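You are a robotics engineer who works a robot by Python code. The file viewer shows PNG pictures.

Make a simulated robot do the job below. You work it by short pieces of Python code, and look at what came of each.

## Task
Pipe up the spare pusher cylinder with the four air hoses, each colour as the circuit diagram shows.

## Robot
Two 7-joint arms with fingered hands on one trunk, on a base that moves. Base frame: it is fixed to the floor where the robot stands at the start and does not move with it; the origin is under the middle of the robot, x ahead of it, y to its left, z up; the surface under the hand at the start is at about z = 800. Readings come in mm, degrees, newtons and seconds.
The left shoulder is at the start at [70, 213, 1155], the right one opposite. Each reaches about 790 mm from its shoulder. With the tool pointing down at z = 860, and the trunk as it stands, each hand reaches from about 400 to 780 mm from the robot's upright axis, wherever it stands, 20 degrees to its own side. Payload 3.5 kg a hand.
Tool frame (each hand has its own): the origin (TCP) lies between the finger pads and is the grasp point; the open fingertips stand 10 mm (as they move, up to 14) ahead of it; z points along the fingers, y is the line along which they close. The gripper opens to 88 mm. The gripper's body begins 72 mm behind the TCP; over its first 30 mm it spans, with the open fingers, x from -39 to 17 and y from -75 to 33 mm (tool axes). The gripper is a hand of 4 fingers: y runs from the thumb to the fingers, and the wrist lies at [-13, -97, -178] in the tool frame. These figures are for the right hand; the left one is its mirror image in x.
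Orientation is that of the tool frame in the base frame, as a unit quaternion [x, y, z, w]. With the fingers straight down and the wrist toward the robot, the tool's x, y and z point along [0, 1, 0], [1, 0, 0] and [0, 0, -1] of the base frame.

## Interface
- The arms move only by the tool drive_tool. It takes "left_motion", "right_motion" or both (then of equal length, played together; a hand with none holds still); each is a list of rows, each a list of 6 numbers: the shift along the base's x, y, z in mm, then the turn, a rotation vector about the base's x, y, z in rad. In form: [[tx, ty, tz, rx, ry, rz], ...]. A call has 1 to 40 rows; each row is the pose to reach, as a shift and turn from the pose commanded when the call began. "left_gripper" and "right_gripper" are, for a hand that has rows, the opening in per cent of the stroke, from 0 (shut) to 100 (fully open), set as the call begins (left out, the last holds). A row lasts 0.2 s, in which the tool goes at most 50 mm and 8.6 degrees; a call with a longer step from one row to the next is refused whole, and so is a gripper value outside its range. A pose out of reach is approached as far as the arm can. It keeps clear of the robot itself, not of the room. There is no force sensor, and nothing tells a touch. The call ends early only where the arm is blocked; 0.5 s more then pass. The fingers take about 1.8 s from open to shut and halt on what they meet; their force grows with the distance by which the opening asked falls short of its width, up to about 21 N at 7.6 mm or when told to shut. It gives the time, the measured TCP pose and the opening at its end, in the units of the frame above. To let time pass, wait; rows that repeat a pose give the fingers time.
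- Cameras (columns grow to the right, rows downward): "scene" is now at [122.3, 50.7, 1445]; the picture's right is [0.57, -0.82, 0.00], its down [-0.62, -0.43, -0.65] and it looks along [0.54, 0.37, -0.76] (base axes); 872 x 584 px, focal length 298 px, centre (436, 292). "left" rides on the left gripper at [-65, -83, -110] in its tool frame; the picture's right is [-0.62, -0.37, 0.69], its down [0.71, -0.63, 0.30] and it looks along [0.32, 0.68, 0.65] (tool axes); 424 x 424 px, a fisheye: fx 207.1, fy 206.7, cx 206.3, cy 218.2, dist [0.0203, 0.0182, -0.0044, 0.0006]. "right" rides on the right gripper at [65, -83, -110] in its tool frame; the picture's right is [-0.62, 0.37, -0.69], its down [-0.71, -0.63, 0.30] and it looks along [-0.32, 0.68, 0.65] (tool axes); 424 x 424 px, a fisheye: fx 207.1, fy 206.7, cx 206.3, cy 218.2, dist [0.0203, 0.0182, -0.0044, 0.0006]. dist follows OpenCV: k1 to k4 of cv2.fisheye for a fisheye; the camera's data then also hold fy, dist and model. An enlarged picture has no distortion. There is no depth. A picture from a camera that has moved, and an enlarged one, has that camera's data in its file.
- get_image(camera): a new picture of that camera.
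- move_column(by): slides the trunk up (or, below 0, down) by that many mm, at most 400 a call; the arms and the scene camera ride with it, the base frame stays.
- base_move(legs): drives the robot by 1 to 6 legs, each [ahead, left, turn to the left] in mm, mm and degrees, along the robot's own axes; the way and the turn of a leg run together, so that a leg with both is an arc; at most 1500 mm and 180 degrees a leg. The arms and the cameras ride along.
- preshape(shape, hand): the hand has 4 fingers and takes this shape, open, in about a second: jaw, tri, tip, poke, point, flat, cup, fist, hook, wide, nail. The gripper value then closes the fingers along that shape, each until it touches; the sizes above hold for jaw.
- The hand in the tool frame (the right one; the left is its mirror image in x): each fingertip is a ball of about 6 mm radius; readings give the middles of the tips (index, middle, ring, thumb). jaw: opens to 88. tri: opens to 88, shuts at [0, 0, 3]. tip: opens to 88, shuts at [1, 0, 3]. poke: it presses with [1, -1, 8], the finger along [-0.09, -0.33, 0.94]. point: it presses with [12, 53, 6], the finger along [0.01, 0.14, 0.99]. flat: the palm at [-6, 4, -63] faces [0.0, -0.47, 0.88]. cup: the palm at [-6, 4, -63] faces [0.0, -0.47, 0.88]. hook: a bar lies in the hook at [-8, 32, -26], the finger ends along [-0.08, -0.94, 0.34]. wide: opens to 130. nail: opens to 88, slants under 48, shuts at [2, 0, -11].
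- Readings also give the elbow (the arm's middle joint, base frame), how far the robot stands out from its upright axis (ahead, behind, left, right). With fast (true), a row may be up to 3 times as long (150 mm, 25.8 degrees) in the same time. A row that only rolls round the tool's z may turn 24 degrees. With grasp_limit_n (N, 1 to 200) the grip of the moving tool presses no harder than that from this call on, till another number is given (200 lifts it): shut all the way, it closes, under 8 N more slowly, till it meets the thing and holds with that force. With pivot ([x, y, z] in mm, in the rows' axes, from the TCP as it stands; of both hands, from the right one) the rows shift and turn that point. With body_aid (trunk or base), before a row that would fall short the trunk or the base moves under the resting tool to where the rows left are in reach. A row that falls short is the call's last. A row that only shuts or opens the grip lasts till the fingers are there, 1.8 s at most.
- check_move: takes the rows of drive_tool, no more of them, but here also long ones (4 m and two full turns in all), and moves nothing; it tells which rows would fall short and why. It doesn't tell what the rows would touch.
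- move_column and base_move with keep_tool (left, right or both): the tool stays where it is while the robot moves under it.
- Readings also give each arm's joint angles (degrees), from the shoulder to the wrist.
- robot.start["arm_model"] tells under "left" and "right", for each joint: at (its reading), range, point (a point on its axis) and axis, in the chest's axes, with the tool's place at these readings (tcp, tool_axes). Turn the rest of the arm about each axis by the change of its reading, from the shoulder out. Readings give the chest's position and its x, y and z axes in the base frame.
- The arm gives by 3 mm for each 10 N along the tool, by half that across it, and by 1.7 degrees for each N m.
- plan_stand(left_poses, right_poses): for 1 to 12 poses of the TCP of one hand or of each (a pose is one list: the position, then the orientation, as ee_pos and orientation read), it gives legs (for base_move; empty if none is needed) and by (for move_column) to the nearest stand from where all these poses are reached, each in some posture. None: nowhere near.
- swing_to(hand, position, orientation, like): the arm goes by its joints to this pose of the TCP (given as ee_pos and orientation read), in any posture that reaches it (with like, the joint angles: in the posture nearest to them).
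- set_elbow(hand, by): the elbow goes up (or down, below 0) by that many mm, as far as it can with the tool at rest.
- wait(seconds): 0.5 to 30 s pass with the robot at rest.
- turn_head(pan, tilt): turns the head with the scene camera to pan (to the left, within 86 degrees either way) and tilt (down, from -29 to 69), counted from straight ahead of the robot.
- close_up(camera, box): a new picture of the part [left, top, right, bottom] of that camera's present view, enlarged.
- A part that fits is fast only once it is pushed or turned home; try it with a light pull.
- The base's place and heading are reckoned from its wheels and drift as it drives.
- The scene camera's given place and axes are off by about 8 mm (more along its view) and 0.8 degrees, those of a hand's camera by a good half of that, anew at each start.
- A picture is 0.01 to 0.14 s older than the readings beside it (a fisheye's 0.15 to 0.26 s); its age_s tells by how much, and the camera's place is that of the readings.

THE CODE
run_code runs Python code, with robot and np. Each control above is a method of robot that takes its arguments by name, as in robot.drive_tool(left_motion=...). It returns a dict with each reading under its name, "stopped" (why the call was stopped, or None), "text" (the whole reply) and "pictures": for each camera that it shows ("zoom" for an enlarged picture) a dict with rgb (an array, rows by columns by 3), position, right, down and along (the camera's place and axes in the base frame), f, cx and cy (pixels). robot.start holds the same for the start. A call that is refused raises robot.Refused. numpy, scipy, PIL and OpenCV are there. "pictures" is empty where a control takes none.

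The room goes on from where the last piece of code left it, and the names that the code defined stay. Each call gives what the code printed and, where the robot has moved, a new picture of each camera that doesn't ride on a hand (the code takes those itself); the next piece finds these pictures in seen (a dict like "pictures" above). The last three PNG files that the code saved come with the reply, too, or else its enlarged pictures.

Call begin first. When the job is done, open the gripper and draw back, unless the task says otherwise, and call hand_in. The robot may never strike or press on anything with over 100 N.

Request:
begin()

```text
The code runs in /workdir/runs/start0.
time_s: 0.0
left_ee_pos: [330.4, 456.3, 1148.0]
left_orientation: [0.707, 0.707, -0.001, 0.0]
left_opening: 87.7
left_shape: jaw
left_fingertips: [[-4.8, 49.5, 3.1], [9.1, 49.8, 2.5], [22.9, 49.0, -0.2], [-0.1, -50.3, 1.1]]
left_joint angles: [169.7, 0.7, -75.3, 117.4, -55.7, -30.9, -32.0]
left_elbow: [127.4, 245.3, 1444.6]
right_ee_pos: [460.0, 90.6, 1259.0]
right_orientation: [0.707, 0.707, 0.001, 0.0]
right_opening: 87.7
right_shape: jaw
right_fingertips: [[5.1, 48.7, 2.2], [-9.4, 49.9, 2.4], [-22.9, 49.3, 0.1], [0.3, -50.3, 1.3]]
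right_joint angles: [163.4, -16.8, 55.0, 67.1, 59.2, -49.2, -3.3]
right_elbow: [162.6, -105.0, 1415.6]
trunk travel left (down, up): [-718.0, 122.0]
robot x, y, heading: [-4.8, -2.6, -0.0]
stands out: [524.0, 265.0, 518.0, 277.0]
chest position: [2.4, 2.0, 1155.1]
chest axes: [[1.0, 0.0, -0.0019], [0.0, 1.0, -0.0017], [0.0019, 0.0017, 1.0]]
head pan, tilt: [34.7, 49.2]
at 0 s; pictures: scene
```

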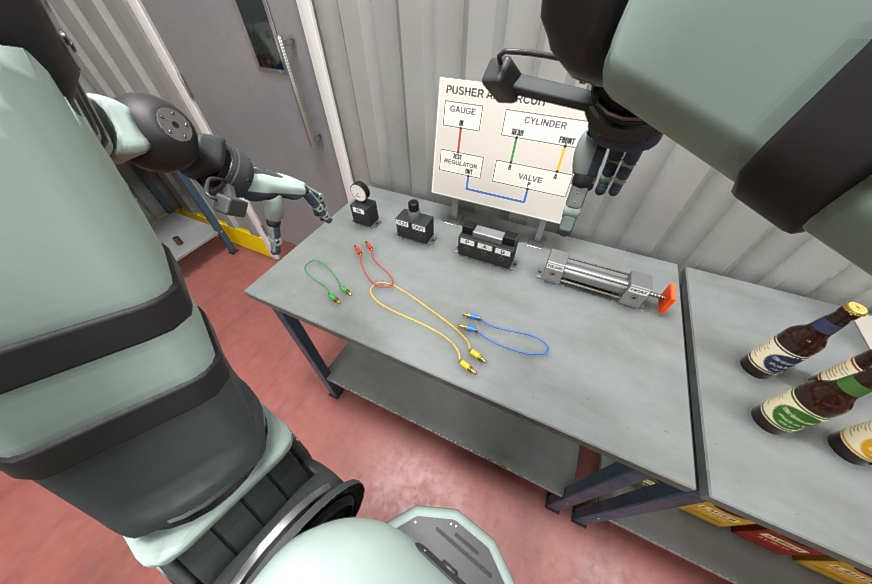

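```python
print(robot.start.keys())
for k,v in robot.start.items():
    if k not in('pictures',): print(k, v)
from PIL import Image
def save(p,name):
    Image.fromarray(np.asarray(p['rgb']).astype(np.uint8)).save(name)
for i,b in enumerate([[425,60,605,240],[330,170,530,290],[290,220,570,390]]):
    r=robot.close_up(camera='scene',box=b)
    save(r['pictures']['zoom'],f'z{i}.png')
    print({k:(v if k!='rgb' else v.shape) for k,v in r['pictures']['zoom'].items()})
```

```text
dict_keys(['stopped', 'text', 'time_s', 'left_ee_pos', 'left_orientation', 'left_opening', 'left_shape', 'left_fingertips', 'left_joint angles', 'left_elbow', 'right_ee_pos', 'right_orientation', 'right_opening', 'right_shape', 'right_fingertips', 'right_joint angles', 'right_elbow', 'trunk travel left (down, up)', 'robot x, y, heading', 'stands out', 'chest position', 'chest axes', 'head pan, tilt', 'pictures', 'arm_model'])
stopped None
text time_s: 0.0
left_ee_pos: [330.4, 456.3, 1148.0]
left_orientation: [0.707, 0.707, -0.001, 0.0]
left_opening: 87.7
left_shape: jaw
left_fingertips: [[-4.8, 49.5, 3.1], [9.1, 49.8, 2.5], [22.9, 49.0, -0.2], [-0.1, -50.3, 1.1]]
left_joint angles: [169.7, 0.7, -75.3, 117.4, -55.7, -30.9, -32.0]
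left_elbow: [127.4, 245.3, 1444.6]
right_ee_pos: [460.0, 90.6, 1259.0]
right_orientation: [0.707, 0.707, 0.001, 0.0]
right_opening: 87.7
right_shape: jaw
right_fingertips: [[5.1, 48.7, 2.2], [-9.4, 49.9, 2.4], [-22.9, 49.3, 0.1], [0.3, -50.3, 1.3]]
right_joint angles: [163.4, -16.8, 55.0, 67.1, 59.2, -49.2, -3.3]
right_elbow: [162.6, -105.0, 1415.6]
trunk travel left (down, up): [-718.0, 122.0]
robot x, y, heading: [-4.8, -2.6, -0.0]
stands out: [524.0, 265.0, 518.0, 277.0]
chest position: [2.4, 2.0, 1155.1]
chest axes: [[1.0, 0.0, -0.0019], [0.0, 1.0, -0.0017], [0.0019, 0.0017, 1.0]]
head pan, tilt: [34.7, 49.2]
time_s 0.0
left_ee_pos [330.4, 456.3, 1148.0]
left_orientation [0.707, 0.707, -0.001, 0.0]
left_opening 87.7
left_shape jaw
left_fingertips [[-4.8, 49.5, 3.1], [9.1, 49.8, 2.5], [22.9, 49.0, -0.2], [-0.1, -50.3, 1.1]]
left_joint angles [169.7, 0.7, -75.3, 117.4, -55.7, -30.9, -32.0]
left_elbow [127.4, 245.3, 1444.6]
right_ee_pos [460.0, 90.6, 1259.0]
right_orientation [0.707, 0.707, 0.001, 0.0]
right_opening 87.7
right_shape jaw
right_fingertips [[5.1, 48.7, 2.2], [-9.4, 49.9, 2.4], [-22.9, 49.3, 0.1], [0.3, -50.3, 1.3]]
right_joint angles [163.4, -16.8, 55.0, 67.1, 59.2, -49.2, -3.3]
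right_elbow [162.6, -105.0, 1415.6]
trunk travel left (down, up) [-718.0, 122.0]
robot x, y, heading [-4.8, -2.6, -0.0]
stands out [524.0, 265.0, 518.0, 277.0]
chest position [2.4, 2.0, 1155.1]
chest axes [[1.0, 0.0, -0.0019], [0.0, 1.0, -0.0017], [0.0019, 0.0017, 1.0]]
head pan, tilt [34.7, 49.2]
arm_model {'left': {'at': [169.74, 0.65, -75.33, 117.36, -55.69, -30.86, -32.02], 'range': [[-66.0, 170.0], [-23.0, 147.0], [-147.0, 147.0], [2.0, 144.0], [-84.0, 84.0], [-115.0, 115.0], [-172.0, 172.0]], 'point': [[67.8, 143.4, 0.5], [67.8, 210.9, 0.7], [83.4, 211.8, 87.8], [127.0, 241.7, 289.6], [165.5, 444.3, 203.3], [228.1, 464.0, 172.9], [261.3, 464.1, 129.0]], 'axis': [[0.0, -1.0, -0.0017], [-0.9844, -0.0003, 0.1762], [-0.1762, -0.0097, -0.9843], [-0.9528, 0.2529, 0.168], [0.2701, 0.4532, 0.8495], [0.4225, -0.8486, 0.3184], [-0.6041, -0.0018, 0.7969]], 'slides': [False, False, False, False, False, False, False], 'tcp': [325.5, 451.8, -4.7], 'tool_axes': [[0.0001, 1.0, 0.0023], [1.0, -0.0001, 0.0029], [0.0029, 0.0023, -1.0]]}, 'right': {'at': [163.36, -16.83, 55.03, 67.1, 59.18, -49.16, -3.3], 'range': [[-66.0, 170.0], [-23.0, 147.0], [-147.0, 147.0], [2.0, 144.0], [-84.0, 84.0], [-115.0, 115.0], [-172.0, 172.0]], 'point': [[67.8, -147.4, 0.0], [67.8, -214.9, -0.1], [91.9, -189.4, 81.2], [162.1, -107.2, 259.6], [285.8, 76.7, 288.2], [357.9, 73.6, 283.5], [391.1, 73.7, 239.6]], 'axis': [[0.0, -1.0, -0.0017], [0.9587, 0.0005, -0.2845], [0.2723, 0.288, 0.9181], [-0.8328, 0.5484, 0.075], [-0.0633, 0.0402, -0.9972], [-0.0456, -0.9983, -0.0374], [0.6041, 0.0022, -0.7969]], 'slides': [False, False, False, False, False, False, False], 'tcp': [455.3, 86.7, 105.9], 'tool_axes': [[-0.0003, 1.0, 0.0026], [1.0, 0.0003, 0.0029], [0.0029, 0.0026, -1.0]]}}
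{'position': array([ 122.3,   50.7, 1445. ]), 'right': array([ 5.691e-01, -8.223e-01,  3.000e-04]), 'down': array([-0.6235, -0.4318, -0.6518]), 'along': array([ 0.5361,  0.3707, -0.7584]), 'f': 967.1, 'cx': 179.7, 'cy': 752.7, 'age_s': 0.035, 'rgb': (584, 872, 3)}
{'position': array([ 122.3,   50.7, 1445. ]), 'right': array([ 5.691e-01, -8.223e-01,  3.000e-04]), 'down': array([-0.6235, -0.4318, -0.6518]), 'along': array([ 0.5361,  0.3707, -0.7584]), 'f': 1299.6, 'cx': 462.2, 'cy': 562.3, 'age_s': 0.035, 'rgb': (584, 872, 3)}
{'position': array([ 122.3,   50.7, 1445. ]), 'right': array([ 5.691e-01, -8.223e-01,  3.000e-04]), 'down': array([-0.6235, -0.4318, -0.6518]), 'along': array([ 0.5361,  0.3707, -0.7584]), 'f': 928.3, 'cx': 454.7, 'cy': 251.5, 'age_s': 0.035, 'rgb': (584, 872, 3)}
at 0 s; pictures: z0.png, z1.png, z2.png
```

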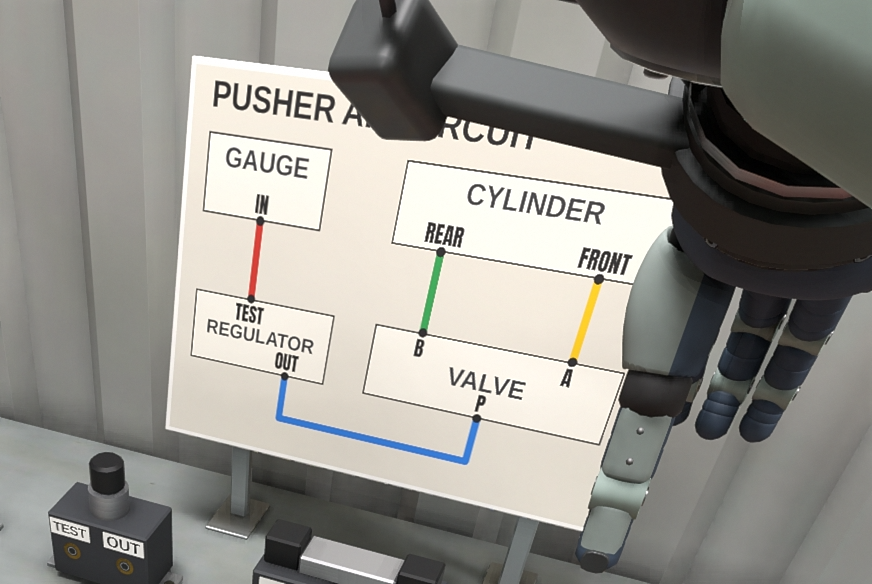

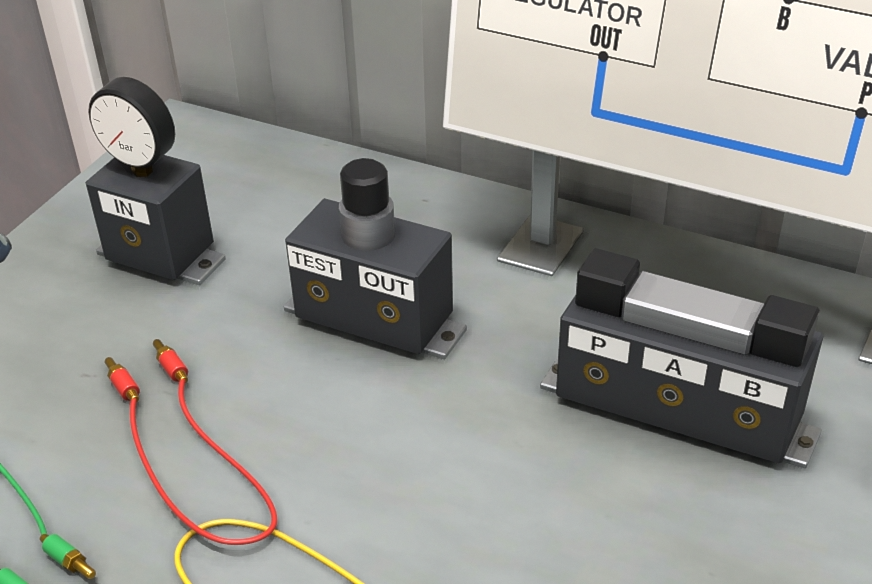

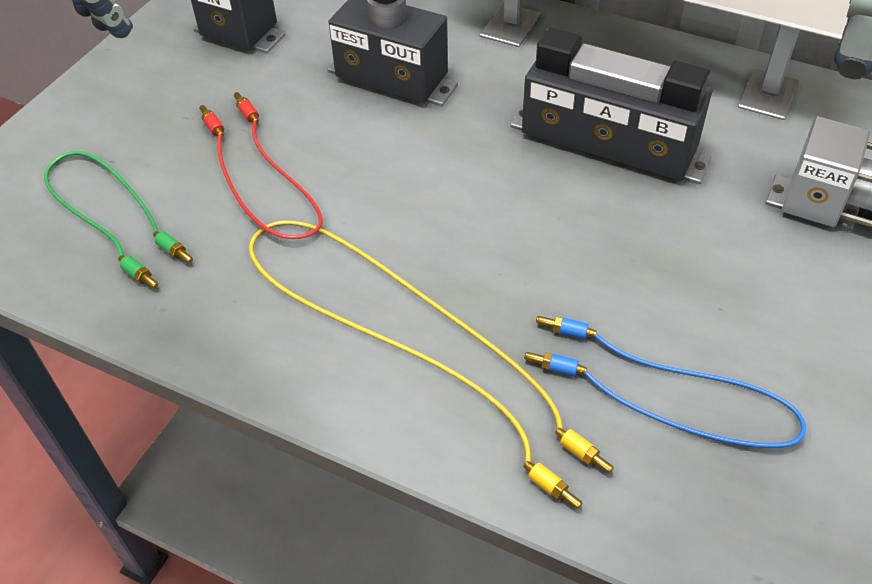

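```python
import cv2, time
from scipy.spatial.transform import Rotation as Rot
np.set_printoptions(precision=2,suppress=True,linewidth=160)
def ray(p,u,v):
    if 'dist' in p and p.get('dist') is not None and np.any(p['dist']):
        K=np.array([[p['f'],0,p['cx']],[0,p.get('fy',p['f']),p['cy']],[0,0,1.]])
        xy=cv2.fisheye.undistortPoints(np.array([[[u,v]]],float),K,np.array(p['dist'],float)).ravel()
    else:
        xy=[(u-p['cx'])/p['f'],(v-p['cy'])/p.get('fy',p['f'])]
    d=np.array(p['along'])+xy[0]*np.array(p['right'])+xy[1]*np.array(p['down'])
    return np.array(p['position'],float),d/np.linalg.norm(d)
def onz(p,u,v,z):
    o,d=ray(p,u,v); return o+d*(z-o[2])/d[2]
def onx(p,u,v,x):
    o,d=ray(p,u,v); return o+d*(x-o[0])/d[0]
def proj(p,X):
    X=np.array(X,float)-p['position']
    c=np.array([X@p['right'],X@p['down'],X@p['along']])
    if 'dist' in p and p.get('dist') is not None and np.any(p['dist']):
        r=np.hypot(c[0],c[1]); th=np.arctan2(r,c[2]); k=p['dist']
        td=th*(1+k[0]*th**2+k[1]*th**4+k[2]*th**6+k[3]*th**8)
        return np.array([p['cx']+p['f']*td*c[0]/max(r,1e-9),p['cy']+p.get('fy',p['f'])*td*c[1]/max(r,1e-9)])
    return np.array([p['cx']+p['f']*c[0]/c[2],p['cy']+p.get('fy',p['f'])*c[1]/c[2]])
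def tri(rays):
    A=np.zeros((3,3));b=np.zeros(3)
    for o,d in rays:
        M=np.eye(3)-np.outer(d,d);A+=M;b+=M@o
    X=np.linalg.solve(A,b)
    return X,[float(np.linalg.norm(np.cross(X-o,d))) for o,d in rays]
S0=robot.start['pictures']['scene']
print({k:v for k,v in S0.items() if k!='rgb'})
for n,(u,v) in dict(c1=(245,292),c2=(375,186),c3=(681,265),c4=(697,489),g1=(335,298),g2=(346,291),r1=(359,251),r2=(370,246),y1=(467,367),y2=(478,356),b1=(473,316),b2=(470,328),gaugeL=(354,222),gaugeR=(371,229),regL=(397,237),regR=(426,245),valL=(458,255),valR=(510,268),cylL=(541,278),cylR=(637,310)).items():
    print(n,onz(S0,u,v,800))
r=robot.close_up(camera='scene',box=[520,220,700,340]); save(r['pictures']['zoom'],'z0.png')
for h in('left','right'):
    r=robot.get_image(camera=h); p=r['pictures'][h]; save(p,h+'.png'); print({k:v for k,v in p.items() if k!='rgb'})
```

```text
{'position': array([ 122.3,   50.7, 1445. ]), 'right': array([ 0.57, -0.82,  0.  ]), 'down': array([-0.62, -0.43, -0.65]), 'along': array([ 0.54,  0.37, -0.76]), 'f': 298.1, 'cx': 436.0, 'cy': 292.0, 'age_s': 0.035}
c1 [268.09 813.87 800.  ]
c2 [907.72 898.76 800.  ]
c3 [1100.52 -194.72  800.  ]
c4 [ 459.93 -293.6   800.  ]
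g1 [398.76 586.19 800.  ]
g2 [434.75 579.81 800.  ]
r1 [580.24 670.3  800.  ]
r2 [618.69 657.96 800.  ]
y1 [428.88 174.16 800.  ]
y2 [468.69 167.12 800.  ]
b1 [565.01 236.74 800.  ]
b2 [527.38 223.89 800.  ]
gaugeL [682.64 794.63 800.  ]
gaugeR [687.35 717.05 800.  ]
regL [705.14 614.61 800.  ]
regR [727.62 509.49 800.  ]
valL [746.37 396.88 800.  ]
valR [787.15 234.68 800.  ]
cylL [801.12 140.52 800.  ]
cylR [ 835.74 -118.99  800.  ]
{'position': array([ 247.3,  391.4, 1257.6]), 'right': array([-0.37, -0.62, -0.69]), 'down': array([-0.63,  0.72, -0.3 ]), 'along': array([ 0.68,  0.32, -0.66]), 'f': 207.1, 'cx': 206.3, 'cy': 218.2, 'fy': 206.7, 'dist': array([ 0.02,  0.02, -0.  ,  0.  ]), 'model': 'fisheye', 'age_s': 0.253}
{'position': array([ 377.8,  156.5, 1367.7]), 'right': array([ 0.37, -0.62,  0.69]), 'down': array([-0.63, -0.71, -0.3 ]), 'along': array([ 0.68, -0.33, -0.65]), 'f': 207.1, 'cx': 206.3, 'cy': 218.2, 'fy': 206.7, 'dist': array([ 0.02,  0.02, -0.  ,  0.  ]), 'model': 'fisheye', 'age_s': 0.219}
at 0 s; pictures: z0.png, left.png, right.png
```

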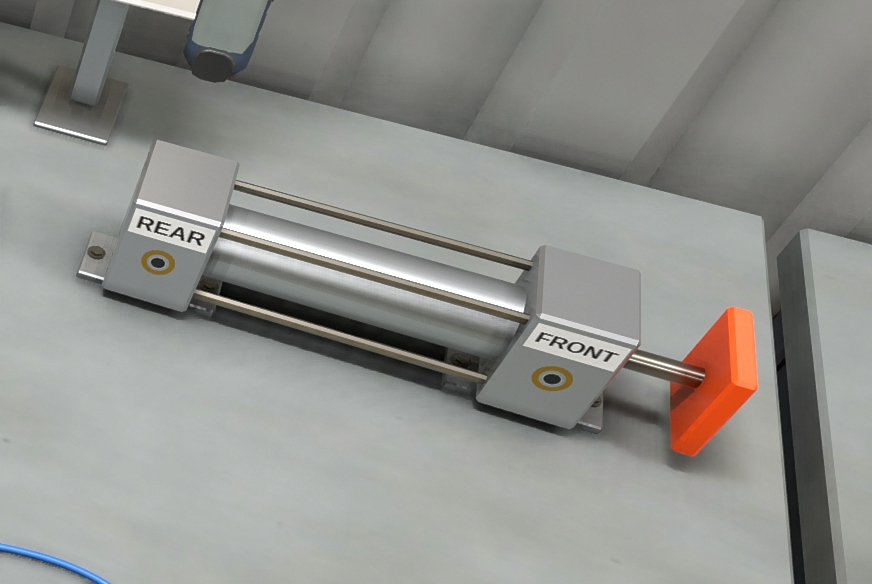

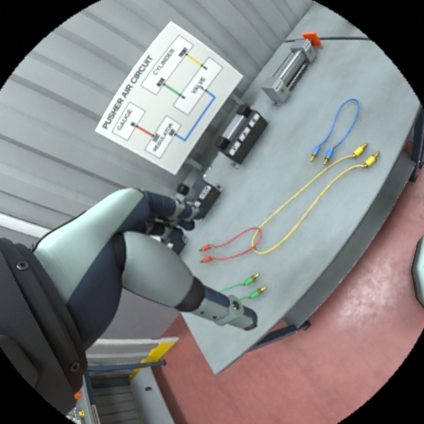

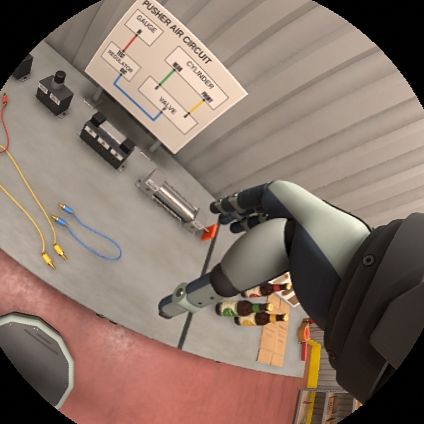

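```python
r=robot.close_up(camera='right',box=[80,0,255,160]); save(r['pictures']['zoom'],'z0.png'); print({k:(v if k!='rgb' else v.shape) for k,v in r['pictures']['zoom'].items()})
r=robot.close_up(camera='scene',box=[440,300,560,385]); save(r['pictures']['zoom'],'z1.png'); ZA=r['pictures']['zoom']
r=robot.close_up(camera='scene',box=[295,230,415,315]); save(r['pictures']['zoom'],'z2.png'); ZB=r['pictures']['zoom']
print({k:(v if k!='rgb' else v.shape) for k,v in ZA.items()})
```

```text
{'position': array([ 377.8,  156.5, 1367.7]), 'right': array([ 0.37, -0.62,  0.69]), 'down': array([-0.63, -0.71, -0.3 ]), 'along': array([ 0.68, -0.33, -0.65]), 'f': 168.5, 'cx': 361.2, 'cy': 361.2, 'age_s': 0.219, 'rgb': (424, 424, 3)}
{'position': array([ 122.3,   50.7, 1445. ]), 'right': array([ 0.57, -0.82,  0.  ]), 'down': array([-0.62, -0.43, -0.65]), 'along': array([ 0.54,  0.37, -0.76]), 'f': 2048.0, 'cx': -3.7, 'cy': -55.0, 'age_s': 0.035, 'rgb': (584, 872, 3)}
at 0 s; pictures: z0.png, z1.png, z2.png
```

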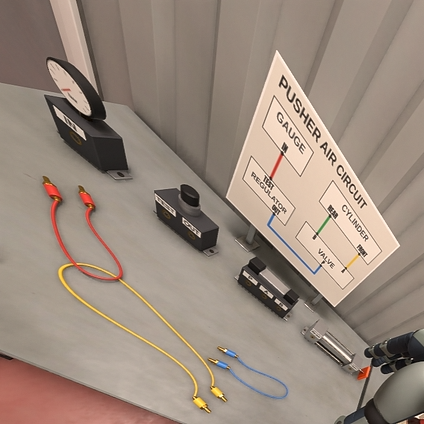

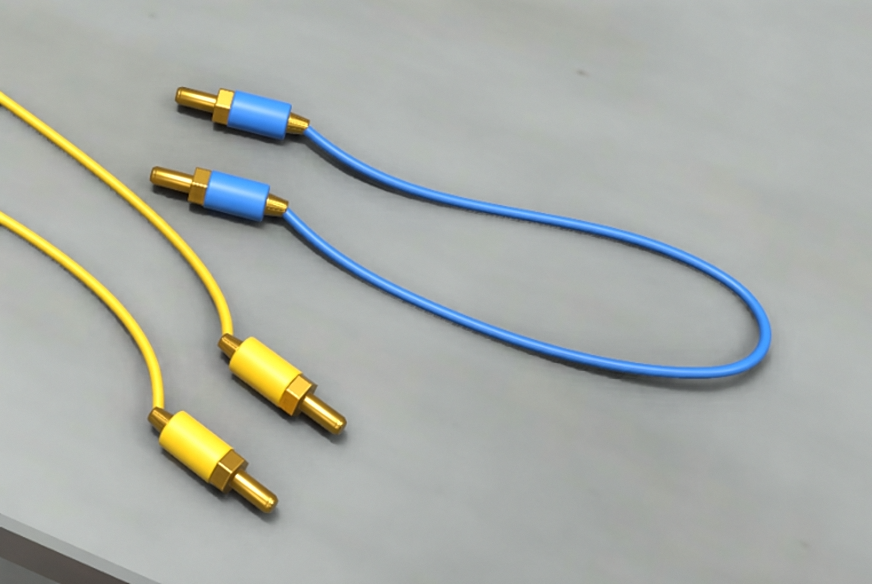

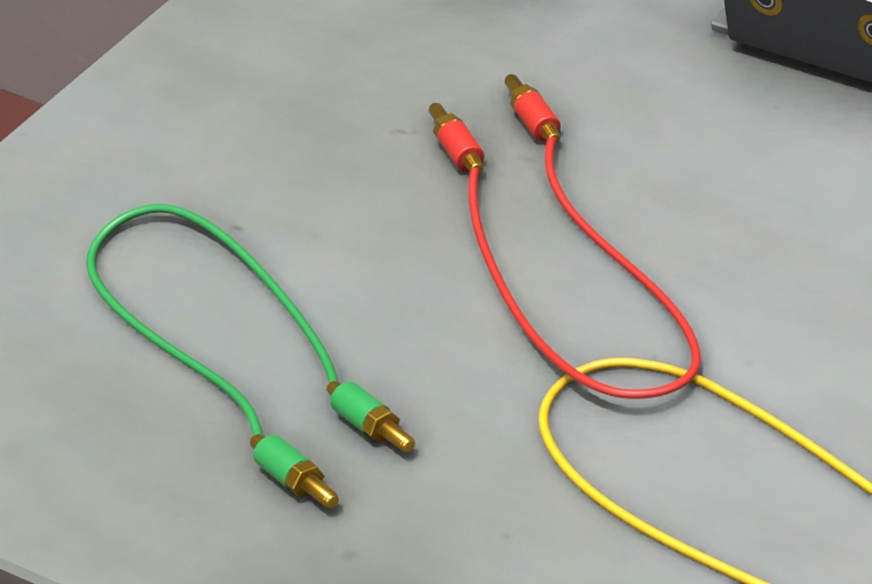

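```python
zc=808
P={'b2':(ZA,[(176,95),(218,105),(233,109),(290,122),(308,126)]),'b1':(ZA,[(151,175),(193,185),(208,189),(268,202),(287,208)]),
'y2':(ZA,[(345,428),(305,400),(290,386),(240,354),(224,340)]),'y1':(ZA,[(275,507),(235,478),(220,463),(170,428),(154,412)]),
'g2':(ZB,[(413,446),(385,427),(372,415),(340,393),(331,385)]),'g1':(ZB,[(337,502),(308,482),(296,470),(264,448),(255,438)]),
'r2':(ZB,[(510,76),(520,92),(526,102),(545,126),(552,137)]),'r1':(ZB,[(434,104),(444,121),(450,131),(469,155),(475,167)])}
for n,(p,pts) in P.items():
    X=np.array([onz(p,u,v,zc) for u,v in pts])
    d=X[0]-X[-1]
    print(n,'tip',X[0],'mid',(X[2]+X[3])/2,'len',np.linalg.norm(X-X[0],axis=1),'ang',np.degrees(np.arctan2(d[1],d[0])))
a=onz(ZA,262,96,808); print(np.linalg.norm(a-ZA['position']), (a-ZA['position'])@ZA['along']/2048)
def L(p,pts):
    X=np.array([onz(p,u,v,802) for u,v in pts]); return np.linalg.norm(np.diff(X,axis=0),axis=1).sum()
print('blue',L(ZA,[(308,128),(360,170),(450,200),(600,230),(700,263),(755,305),(767,340),(745,366),(690,374),(600,362),(470,325),(350,266),(288,212)]))
print('green',L(ZB,[(332,380),(300,320),(240,250),(190,214),(150,208),(105,230),(90,262),(110,300),(170,350),(235,393),(257,434)]))
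print('red',L(ZB,[(475,168),(478,230),(510,305),(560,365),(620,393),(670,389),(696,364),(680,320),(620,260),(565,205),(550,165),(553,138)]))
print('yel',L(S0,[(460,361),(456,345),(430,329),(390,311),(372,296),(373,286),(385,283),(400,289),(430,310),(460,334),(471,349)]))
```

```text
b2 tip [549.31 261.62 808.  ] mid [559.61 229.66 808.  ] len [ 0.   16.57 22.5  44.66 51.6 ] ang 108.19627105358535
b1 tip [512.25 249.93 808.  ] mid [522.84 218.58 808.  ] len [ 0.   16.07 21.82 44.38 51.64] ang 108.2071139645363
y2 tip [461.69 140.69 808.  ] mid [465.44 174.23 808.  ] len [ 0.   16.45 23.5  44.   51.55] ang -96.48433149496454
y1 tip [423.02 146.06 808.  ] mid [427.   179.45 808.  ] len [ 0.   16.23 23.31 43.96 51.8 ] ang -97.44991676212295
g2 tip [429.6  549.71 808.  ] mid [432.48 585.53 808.  ] len [ 0.   16.79 26.03 45.85 52.3 ] ang -94.8221271274138
g1 tip [391.54 553.56 808.  ] mid [394.05 589.02 808.  ] len [ 0.   17.14 25.86 45.24 52.4 ] ang -94.85000245340511
r2 tip [622.96 678.98 808.  ] mid [609.46 649.88 808.  ] len [ 0.   13.5  21.78 42.39 51.28] ang 65.61291063444126
r1 tip [587.36 694.34 808.  ] mid [574.19 664.85 808.  ] len [ 0.   13.99 22.14 42.47 51.63] ang 65.84692766285326
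798.6604022401706 0.3856983762920703
blue 380.88458347098384
green 337.7998480742416
red 377.0737670389932
yel 721.7801152086233
at 0 s; pictures: none, as the robot has not moved
```

```python
AM=robot.start['arm_model']
def fk_chest(h,q,full=False):
    m=AM[h]; R=np.eye(3); t=np.zeros(3); pts=[];axs=[]
    for i in range(7):
        a=np.array(m['axis'][i]);a=a/np.linalg.norm(a);p=np.array(m['point'][i])
        pts.append(R@p+t);axs.append(R@a)
        Ri=Rot.from_rotvec(a*np.radians(q[i]-m['at'][i])).as_matrix()
        t=t+R@(p-Ri@p); R=R@Ri
    P=R@np.array(m['tcp'])+t; Rt=R@np.array(m['tool_axes']).T
    return (P,Rt,np.array(pts),np.array(axs)) if full else (P,Rt)
ST=dict(robot.start)
def upd(r):
    for k,v in r.items():
        if k not in('pictures','text'): ST[k]=v
    if r.get('stopped'): print('STOPPED:',r['stopped'])
    return r
def pose(h): return np.array(ST[h+'_ee_pos'],float),Rot.from_quat(ST[h+'_orientation']).as_matrix()
for sh in('tri','tip','nail'):
    r=upd(robot.preshape(shape=sh,hand='right'))
    print(sh,r['right_opening'],r['right_fingertips'])
    for g in(40,16,0):
        r=upd(robot.drive_tool(right_motion=[[0]*6]*6,right_gripper=g))
        print('  ',g,r['right_opening'],r['right_fingertips'])
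        if g==16:
            z=robot.close_up(camera='scene',box=[500,70,700,260])['pictures']['zoom']
            a=z['rgb']; b=robot.get_image(camera='right')['pictures']['right']['rgb']
            b=cv2.resize(b,(584,584))
            Image.fromarray(np.hstack([a,b]).astype(np.uint8)).save(sh+'.png')
print(r['text'])
```

```text
tri 85.9 [[6.9, 50.0, 2.1], [-6.2, 50.4, 3.4], [-20.5, -5.7, -41.7], [0.3, -50.3, 1.3]]
   40 34.1 [[7.2, 24.3, 2.8], [-6.7, 22.7, 3.2], [-20.8, -6.5, -46.5], [-0.1, -24.0, 1.9]]
   16 13.0 [[6.4, 12.2, 2.8], [-7.4, 12.9, 3.9], [-20.2, -5.4, -46.1], [0.5, -13.0, 3.3]]
   0 0.2 [[6.6, 2.7, 3.8], [-5.8, -0.1, 3.4], [-20.3, -4.7, -54.2], [1.2, 1.2, 0.5]]
tip 82.7 [[0.9, 49.0, 2.2], [-8.5, -5.4, -36.4], [-21.2, -6.2, -47.9], [0.6, -43.5, 2.7]]
   40 33.8 [[-0.1, 23.1, 2.9], [-8.0, -3.5, -39.1], [-20.4, -6.6, -46.3], [-0.4, -24.5, 3.0]]
   16 14.8 [[0.0, 12.1, 3.0], [-6.9, -2.7, -39.8], [-20.7, -6.3, -46.6], [0.2, -13.1, 1.9]]
   0 0.0 [[2.9, -6.4, -0.2], [-7.5, -1.2, -44.8], [-20.6, -5.0, -51.9], [-6.3, 3.5, -1.3]]
nail 75.6 [[0.6, 48.8, 2.2], [-7.0, -3.0, -41.0], [-21.1, -6.0, -47.5], [-1.3, -45.4, 2.6]]
   40 36.9 [[1.3, 23.9, -10.7], [-8.2, -3.1, -39.1], [-21.1, -6.0, -47.5], [1.3, -25.3, -11.7]]
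   16 12.5 [[2.2, 13.0, -10.7], [-6.7, -3.1, -39.1], [-21.1, -6.0, -47.5], [2.1, -13.3, -10.8]]
   0 0.3 [[3.0, 3.2, -9.4], [-7.4, -2.5, -47.8], [-21.3, -4.8, -54.0], [2.2, -4.9, -12.0]]
time_s: 23.8
left_ee_pos: [329.2, 455.3, 1146.3]
left_orientation: [0.707, 0.707, -0.001, -0.001]
left_opening: 87.7
left_shape: jaw
left_fingertips: [[-4.8, 49.5, 3.1], [9.1, 49.8, 2.5], [22.9, 49.0, -0.2], [-0.1, -50.3, 1.1]]
left_joint angles: [169.8, 0.7, -75.4, 117.3, -55.7, -31.0, -32.0]
left_elbow: [130.5, 244.0, 1444.5]
right_ee_pos: [458.5, 90.5, 1259.9]
right_orientation: [0.707, 0.707, -0.001, 0.0]
right_opening: 0.3
right_shape: nail
right_fingertips: [[3.0, 3.2, -9.4], [-7.4, -2.5, -47.8], [-21.3, -4.8, -54.0], [2.2, -4.9, -12.0]]
right_joint angles: [163.6, -16.6, 55.1, 67.4, 59.3, -49.2, -3.3]
right_elbow: [165.3, -104.6, 1416.8]
right joints allow a turn about the tool's z of: [0.0, -100.0]
trunk travel left (down, up): [-718.0, 122.0]
robot x, y, heading: [-4.8, -2.6, -0.0]
stands out: [500.0, 265.0, 518.0, 277.0]
chest position: [2.4, 2.0, 1155.1]
chest axes: [[1.0, 0.0, -0.0019], [0.0, 1.0, -0.0017], [0.0019, 0.0017, 1.0]]
head pan, tilt: [34.7, 49.2]
at 24 s; pictures: scene, tri.png, tip.png, nail.png
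```

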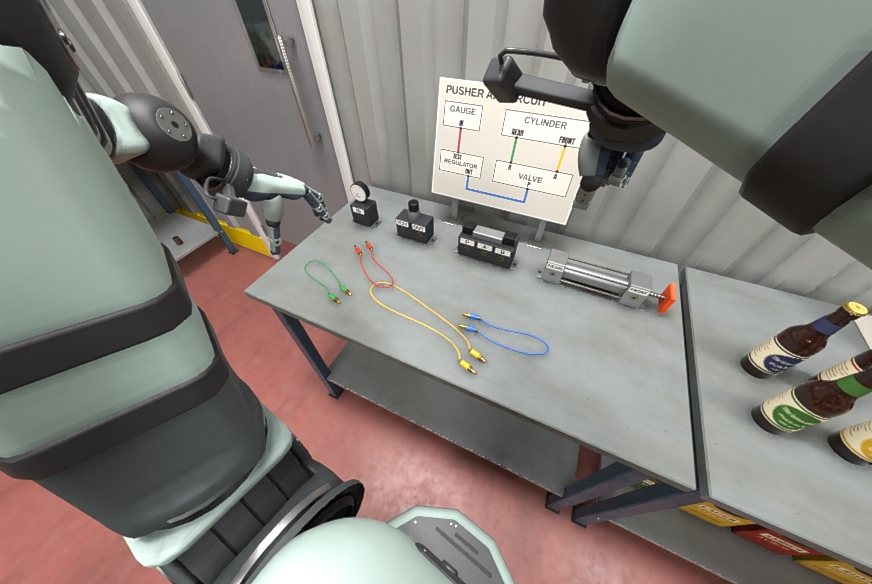

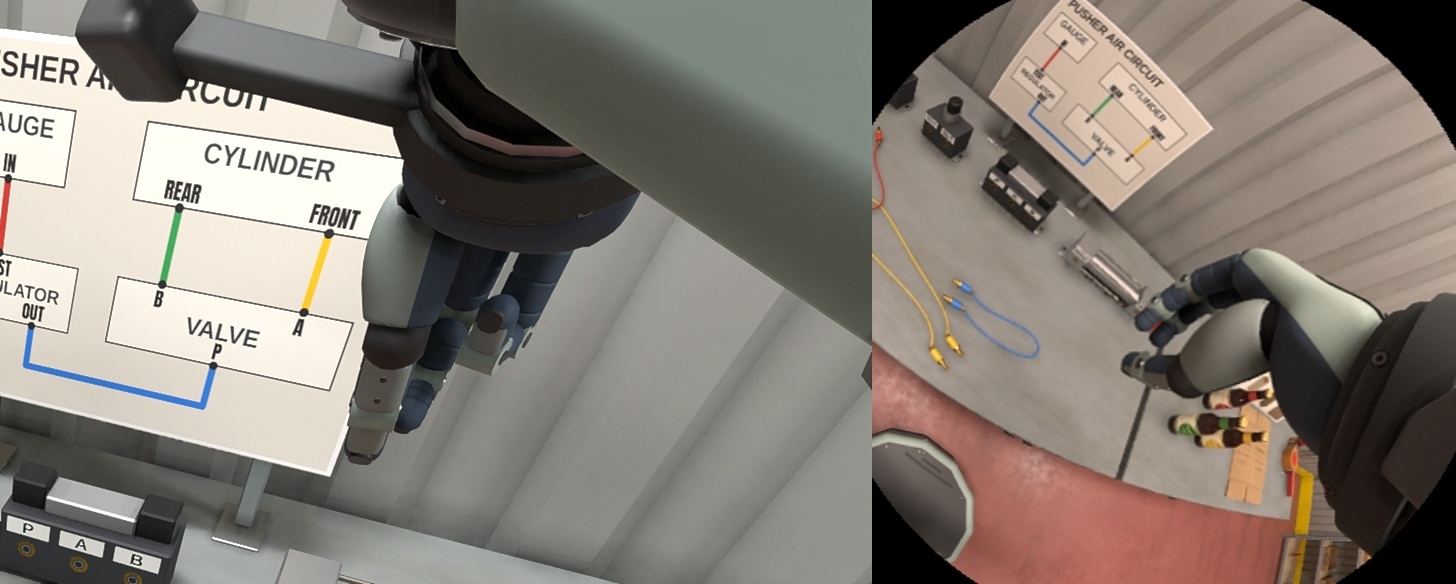

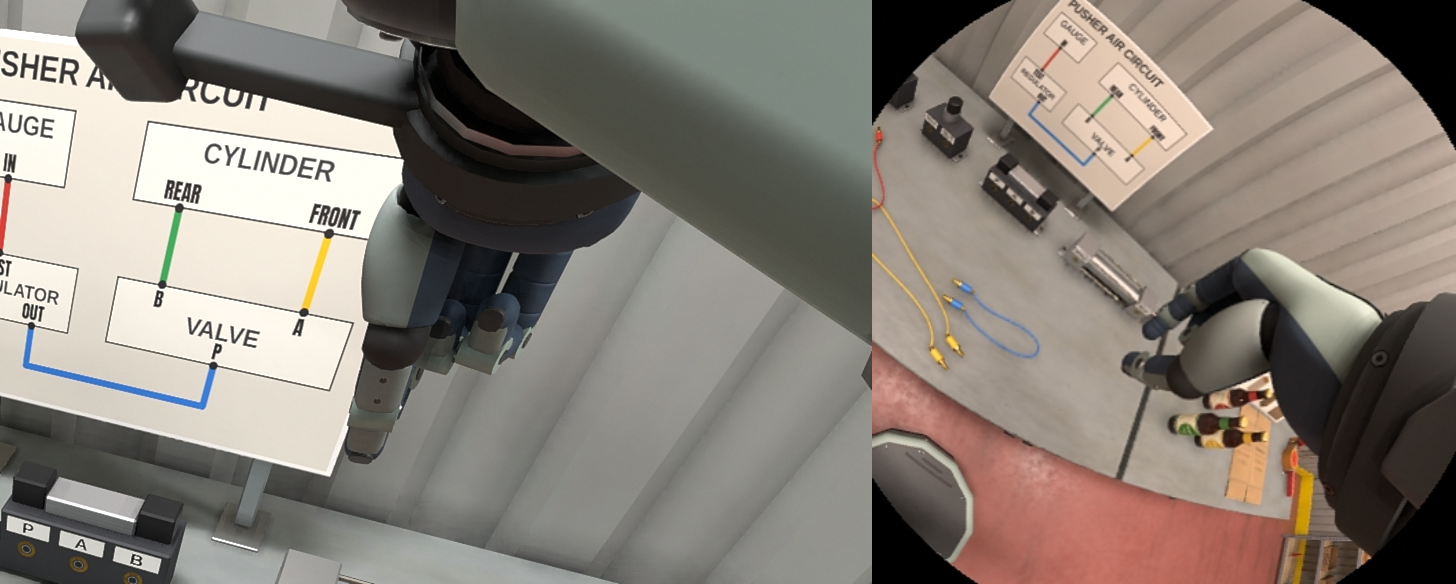

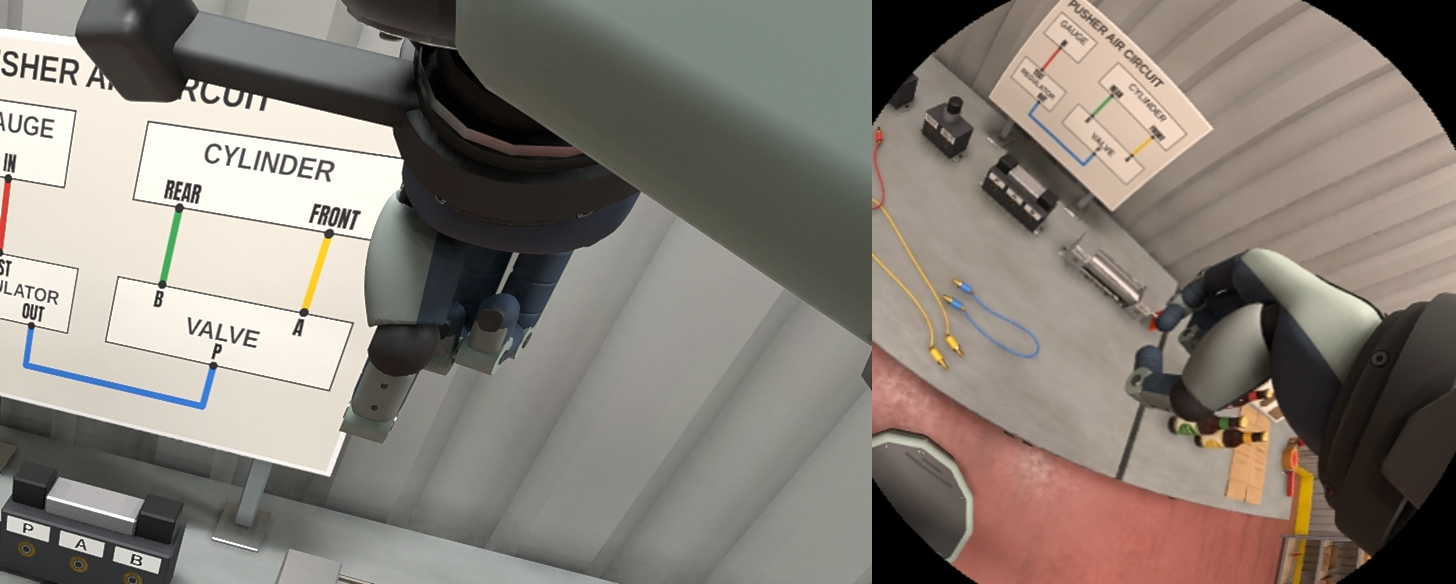

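```python
from scipy.optimize import least_squares
def Rdown(yawx,pitch=0,roll=0):
    # tool x at heading yawx (deg), z down; pitch about tool y, roll about tool x
    a=np.radians(yawx); x=np.array([np.cos(a),np.sin(a),0]); z=np.array([0,0,-1.]); y=np.cross(z,x)
    return np.c_[x,y,z]@Rot.from_euler('XY',[roll,pitch],degrees=True).as_matrix()
_A={h:np.array([np.array(a)/np.linalg.norm(a) for a in AM[h]['axis']]) for h in AM}
_P={h:np.array(AM[h]['point']) for h in AM}
def _rot(a,th):
    K=np.array([[0,-a[2],a[1]],[a[2],0,-a[0]],[-a[1],a[0],0]]); return np.eye(3)+np.sin(th)*K+(1-np.cos(th))*K@K
def fk_chest(h,q,full=False):
    m=AM[h]; R=np.eye(3); t=np.zeros(3); pts=[];axs=[]
    for i in range(7):
        a=_A[h][i];p=_P[h][i]
        pts.append(R@p+t);axs.append(R@a)
        Ri=_rot(a,np.radians(q[i]-m['at'][i]))
        t=t+R@(p-Ri@p); R=R@Ri
    P=R@np.array(m['tcp'])+t; Rt=R@np.array(m['tool_axes']).T
    return (P,Rt,np.array(pts),np.array(axs)) if full else (P,Rt)
def ik(h,P,R,q0,iters=60,center=0.15):
    rg=np.array(AM[h]['range']); q=np.array(q0,float); mid=rg.mean(1); hw=(rg[:,1]-rg[:,0])/2
    for it in range(iters):
        p,Rt,pts,axs=fk_chest(h,q,True)
        e=np.r_[(P-p)/300,cv2.Rodrigues(R@Rt.T)[0].ravel()]
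        J=np.vstack([np.cross(axs,p-pts).T/300,axs.T])
        Ji=J.T@np.linalg.inv(J@J.T+1e-3*np.eye(6))
        dq=Ji@e
        if center and it<iters-8:
            m1=q-rg[:,0];m2=rg[:,1]-q
            g=np.exp(-m1/15)-np.exp(-m2/15)
            dq+=(np.eye(7)-Ji@J)@g*center*3
        s=np.abs(dq).max()
        if s>0.4:dq*=0.4/s
        q=np.clip(q+np.degrees(dq),rg[:,0],rg[:,1])
    p,Rt,pts,axs=fk_chest(h,q,True)
    err=np.linalg.norm(P-p)+300*np.linalg.norm(cv2.Rodrigues(R@Rt.T)[0])
    return q,err,np.minimum(q-rg[:,0],rg[:,1]-q).min(),pts
rng=np.random.default_rng(0)
def ik_all(h,P,R,n=8):
    rg=np.array(AM[h]['range']); out=[]
    for k in range(n):
        q0=rg[:,0]+(rg[:,1]-rg[:,0])*rng.uniform(.15,.85,7)
        q,err,mg,pts=ik(h,np.array(P,float),R,q0,40)
        if err<2: out.append((mg,q,pts))
    out.sort(key=lambda t:-t[0]); return out
print(fk_chest('right',ST['right_joint angles']))
t0=time.time()
for name,yaw in(('index leads',0),('ring leads',180)):
  for dz in(-320,-200):
    print(name,dz)
    for x in(500,600,700):
        row=[]
        for y in(-500,-350,-200,-50,100,250):
            o=ik_all('right',[x,y,dz],Rdown(yaw),5)
            row.append('%4.0f'%o[0][0] if o else '  --')
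        print(x,row)
print(time.time()-t0)
```

```text
(array([454.26,  85.32, 106.87]), array([[ 0.,  1.,  0.],
       [ 1., -0.,  0.],
       [ 0.,  0., -1.]]))
index leads -320
500 ['  33', '  30', '  13', '  --', '  --', '  --']
600 ['  34', '  20', '   5', '  --', '  --', '  --']
700 ['  --', '  --', '  --', '  --', '  --', '  --']
index leads -200
500 ['  37', '  28', '  12', '  --', '  --', '  --']
600 ['  33', '  22', '   1', '  --', '  --', '  --']
700 ['  --', '  --', '  --', '  --', '  --', '  --']
ring leads -320
500 ['  --', '  49', '  43', '  --', '  23', '  --']
600 ['  --', '  --', '  41', '  30', '  --', '  --']
700 ['  --', '  --', '  --', '  --', '  --', '  --']
ring leads -200
500 ['  17', '  40', '  39', '  41', '  29', '  --']
600 ['  --', '   9', '  --', '  34', '   9', '  --']
700 ['  --', '  --', '  --', '  --', '  --', '  --']
6.6589086055755615
at 24 s; pictures: none, as the robot has not moved
```

```python
r=upd(robot.preshape(shape='tri',hand='right'))
r=upd(robot.preshape(shape='tri',hand='left'))
r=upd(robot.turn_head(pan=10,tilt=69))
print(r['text'])
S1=r['pictures']['scene']
for h in('left','right'):
    p=robot.get_image(camera=h)['pictures'][h]; globals()['H0'+h]=p
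    Image.fromarray(cv2.resize(p['rgb'],(848,848),interpolation=cv2.INTER_CUBIC)).save(h+'.png')
```

```text
time_s: 26.9
left_ee_pos: [329.4, 456.1, 1145.9]
left_orientation: [0.707, 0.707, -0.001, -0.001]
left_opening: 86.2
left_shape: tri
left_fingertips: [[-6.9, 48.9, 2.3], [6.6, 49.8, 3.3], [21.5, -6.6, -46.2], [-0.1, -50.3, 1.1]]
left_joint angles: [169.7, 0.7, -75.3, 117.2, -55.7, -31.0, -31.9]
left_elbow: [127.1, 246.3, 1442.2]
right_ee_pos: [458.6, 90.6, 1259.9]
right_orientation: [0.707, 0.707, -0.001, 0.0]
right_opening: 82.3
right_shape: tri
right_fingertips: [[6.6, 47.8, 3.3], [-7.2, 49.1, 2.7], [-20.8, -6.0, -46.8], [-0.4, -51.1, 1.2]]
right_joint angles: [163.6, -16.6, 55.1, 67.4, 59.2, -49.2, -3.3]
right_elbow: [165.3, -104.6, 1416.8]
trunk travel left (down, up): [-718.0, 122.0]
robot x, y, heading: [-4.8, -2.6, -0.0]
stands out: [523.0, 265.0, 518.0, 277.0]
chest position: [2.4, 2.0, 1155.1]
chest axes: [[1.0, 0.0, -0.0019], [0.0, 1.0, -0.0017], [0.0019, 0.0017, 1.0]]
head pan, tilt: [10.1, 68.6]
Traceback (most recent call last):
  File "code7", line 5, in <module>
    S1=r['pictures']['scene']
       ~~~~~~~~~~~~~^^^^^^^^^
KeyError: 'scene'
at 27 s; pictures: scene
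```

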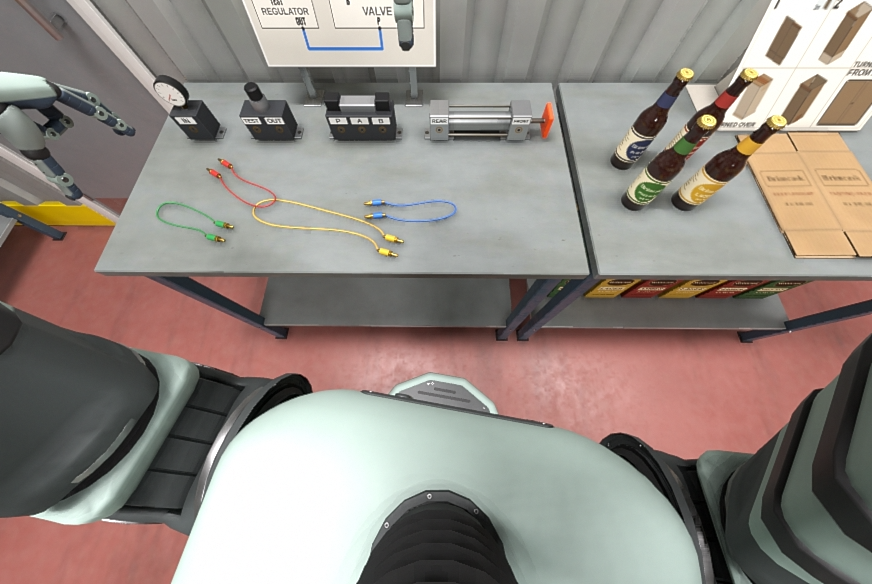

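```python
S1=seen['scene']; print({k:v for k,v in S1.items() if k!='rgb'})
for h in('left','right'):
    p=robot.get_image(camera=h)['pictures'][h]; globals()['H0'+h]=p
    Image.fromarray(cv2.resize(p['rgb'],(848,848),interpolation=cv2.INTER_CUBIC)).save(h+'.png')
for n,(u,v,z) in dict(c1=(96,271,800),c4=(588,276,800),leg=(502,341,0),leg2=(281,338,0)).items(): print(n,onz(S1,u,v,z))
for z in(100,150,200,250,300): print(z,onz(S1,400,326,z),onz(S1,432,373,z),onz(S1,463,378,z))
Z=robot.close_up(camera='scene',box=[150,65,350,165])['pictures']['zoom']; ZC=Z
Z2=robot.close_up(camera='scene',box=[350,65,560,165])['pictures']['zoom']; ZD=Z2
Image.fromarray(np.vstack([Z['rgb'],Z2['rgb']])).save('z0.png')
```

```text
{'position': array([ 111.7,   13. , 1420.3]), 'right': array([ 0.18, -0.98,  0.  ]), 'down': array([-0.92, -0.16, -0.36]), 'along': array([ 0.36,  0.06, -0.93]), 'f': 298.1, 'cx': 436.0, 'cy': 292.0, 'age_s': 0.021}
c1 [263.28 830.66 800.  ]
c4 [ 449.14 -280.1   800.  ]
leg [ 463.24 -248.52    0.  ]
leg2 [290.62 801.75   0.  ]
100 [425.67 233.54 100.  ] [247.09  52.82 100.  ] [249.95 -81.34 100.  ]
150 [413.78 225.19 150.  ] [241.96  51.31 150.  ] [244.71 -77.77 150.  ]
200 [401.89 216.83 200.  ] [236.84  49.8  200.  ] [239.48 -74.19 200.  ]
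250 [390.   208.48 250.  ] [231.71  48.29 250.  ] [234.24 -70.62 250.  ]
300 [378.11 200.13 300.  ] [226.58  46.78 300.  ] [229.01 -67.05 300.  ]
at 27 s; pictures: left.png, right.png, z0.png
```

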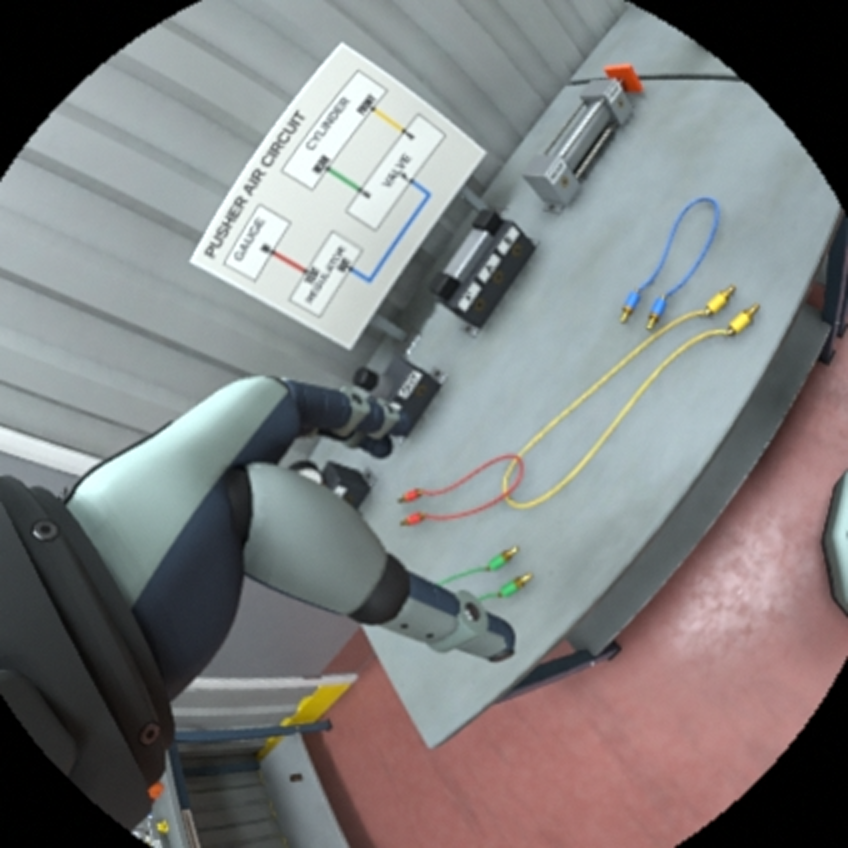

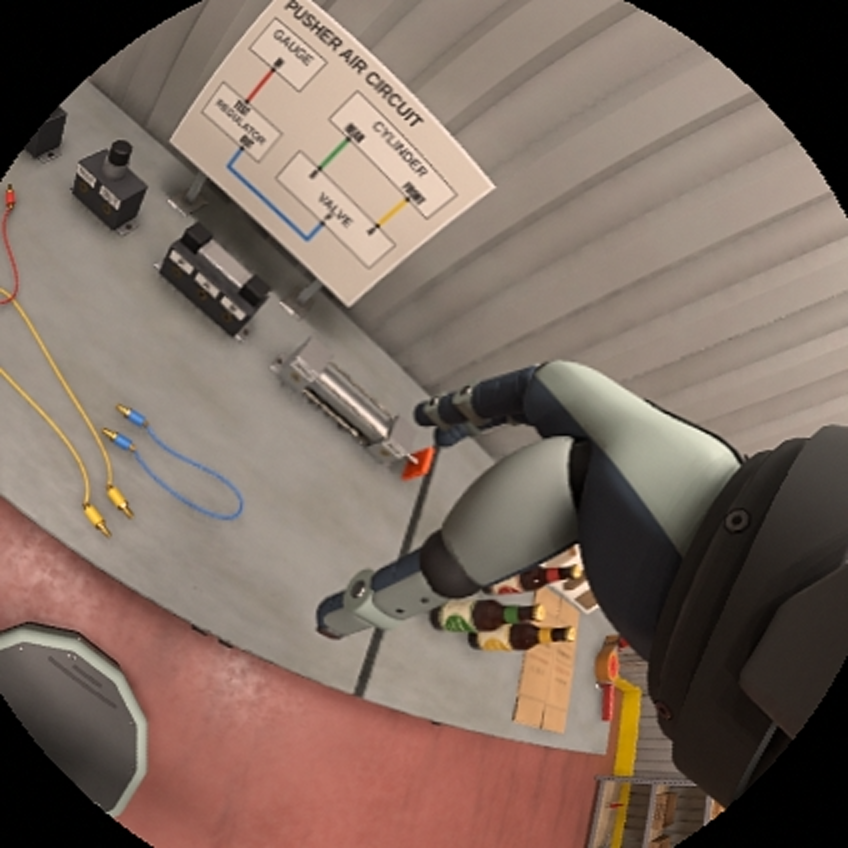

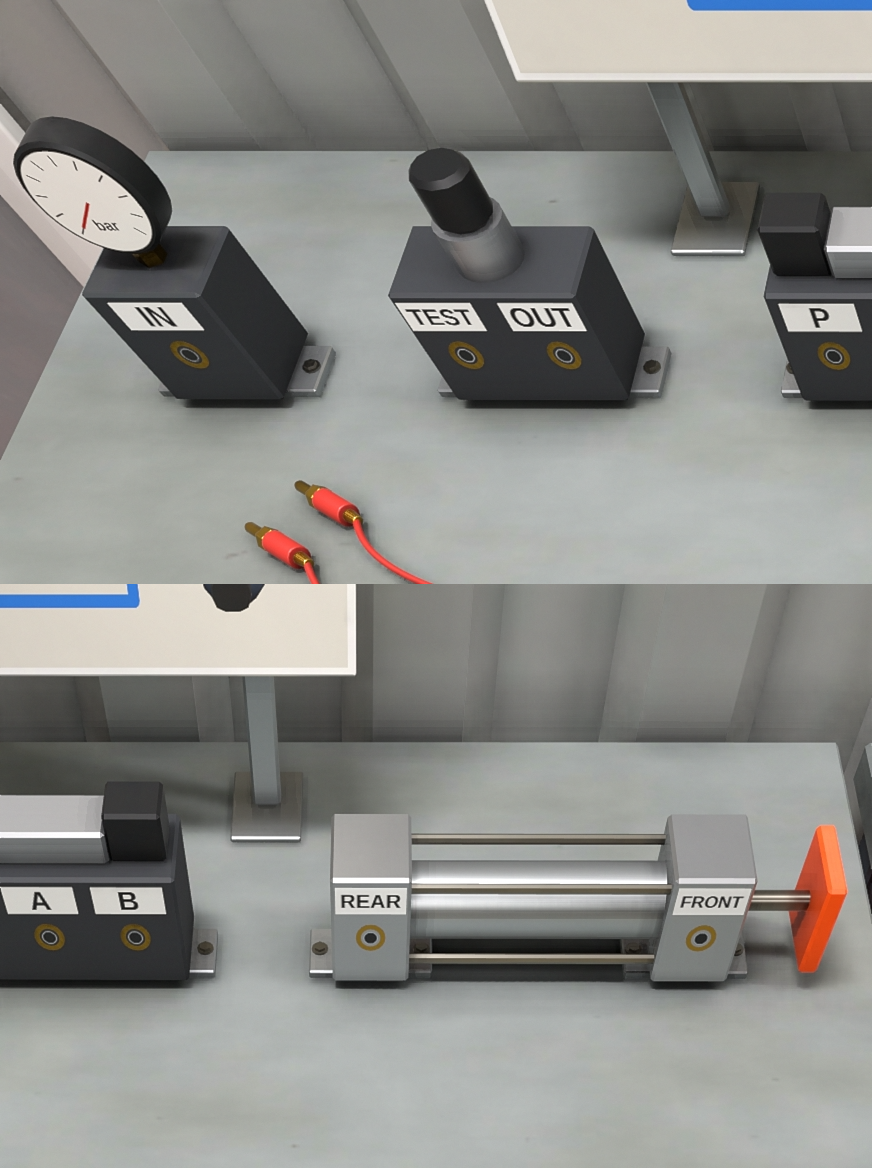

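```python
a=onz(ZC,176,399,800); b=onz(ZD,728,981-584,800); print(a,b)
t_=(a-b)/np.linalg.norm(a-b); n_=np.array([t_[1],-t_[0],0]); print(np.degrees(np.arctan2(n_[1],n_[0])), a@n_)
def onplane(p,u,v,n,d):
    o,r=ray(p,u,v); return o+r*(d-o@n)/(r@n)
def B(X): return np.array([X@n_,X@t_,X[2]])
PORT0={}
for nm,(p,u,v) in dict(IN=(ZC,190,354),TEST=(ZC,466,355),OUT=(ZC,564,355),P=(ZC,834,356),A=(ZD,50,937-584),B=(ZD,135,937-584),REAR=(ZD,370,937-584),FRONT=(ZD,701,938-584),top=(ZC,390,297),top2=(ZD,331,880-584),l=(ZD,356,937-584),r=(ZD,385,937-584),hl=(ZD,365,937-584),hr=(ZD,376,937-584)).items():
    X=onplane(p,u,v,n_,a@n_); PORT0[nm]=X; print(nm,X,B(X))
print('edge',B(onz(S1,96,271,800)),B(onz(S1,588,276,800)))
print('dial top',B(onplane(ZC,55,118,n_,a@n_+25)),'knob',B(onplane(ZC,435,168,n_,a@n_+30)),'sol',B(onplane(ZD,135,818-584,n_,a@n_+10)))
print('board foot',B(onz(ZD,266,805-584,803)),'board low',B(onplane(ZD,356,674-584,n_,a@n_+125)))
```

```text
[677.59 807.56 800.  ] [ 839.94 -110.91  800.  ]
10.024202841218322 807.8113780914147
IN [683.49 774.16 833.05] [807.81 643.37 833.05]
TEST [712.99 607.29 832.78] [807.81 473.91 832.78]
OUT [723.49 547.88 832.93] [807.81 413.58 832.93]
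P [752.37 384.48 832.64] [807.81 247.65 832.64]
A [762.07 329.59 832.79] [807.81 191.91 832.79]
B [771.64 275.5  832.93] [807.81 136.98 832.93]
REAR [798.06 126.01 833.32] [807.81 -14.82 833.32]
FRONT [835.28 -84.58 833.12] [ 807.81 -228.68  833.12]
top [709.02 629.74 871.82] [807.81 496.71 871.82]
top2 [793.8  150.09 873.57] [807.81   9.62 873.57]
l [796.49 134.92 833.3 ] [807.81  -5.78 833.3 ]
r [799.75 116.48 833.34] [807.81 -24.51 833.34]
hl [797.5  129.19 833.31] [807.81 -11.59 833.31]
hr [798.73 122.2  833.33] [807.81 -18.7  833.33]
edge [403.85 772.15 800.  ] [ 393.53 -354.    800.  ]
dial top [832.81 629.42 956.44] knob [837.81 445.13 926.94] sol [817.81 125.56 905.76]
board foot [972.35  58.99 803.  ] board low [932.81  -5.54 915.38]
at 27 s; pictures: none, as the robot has not moved
```

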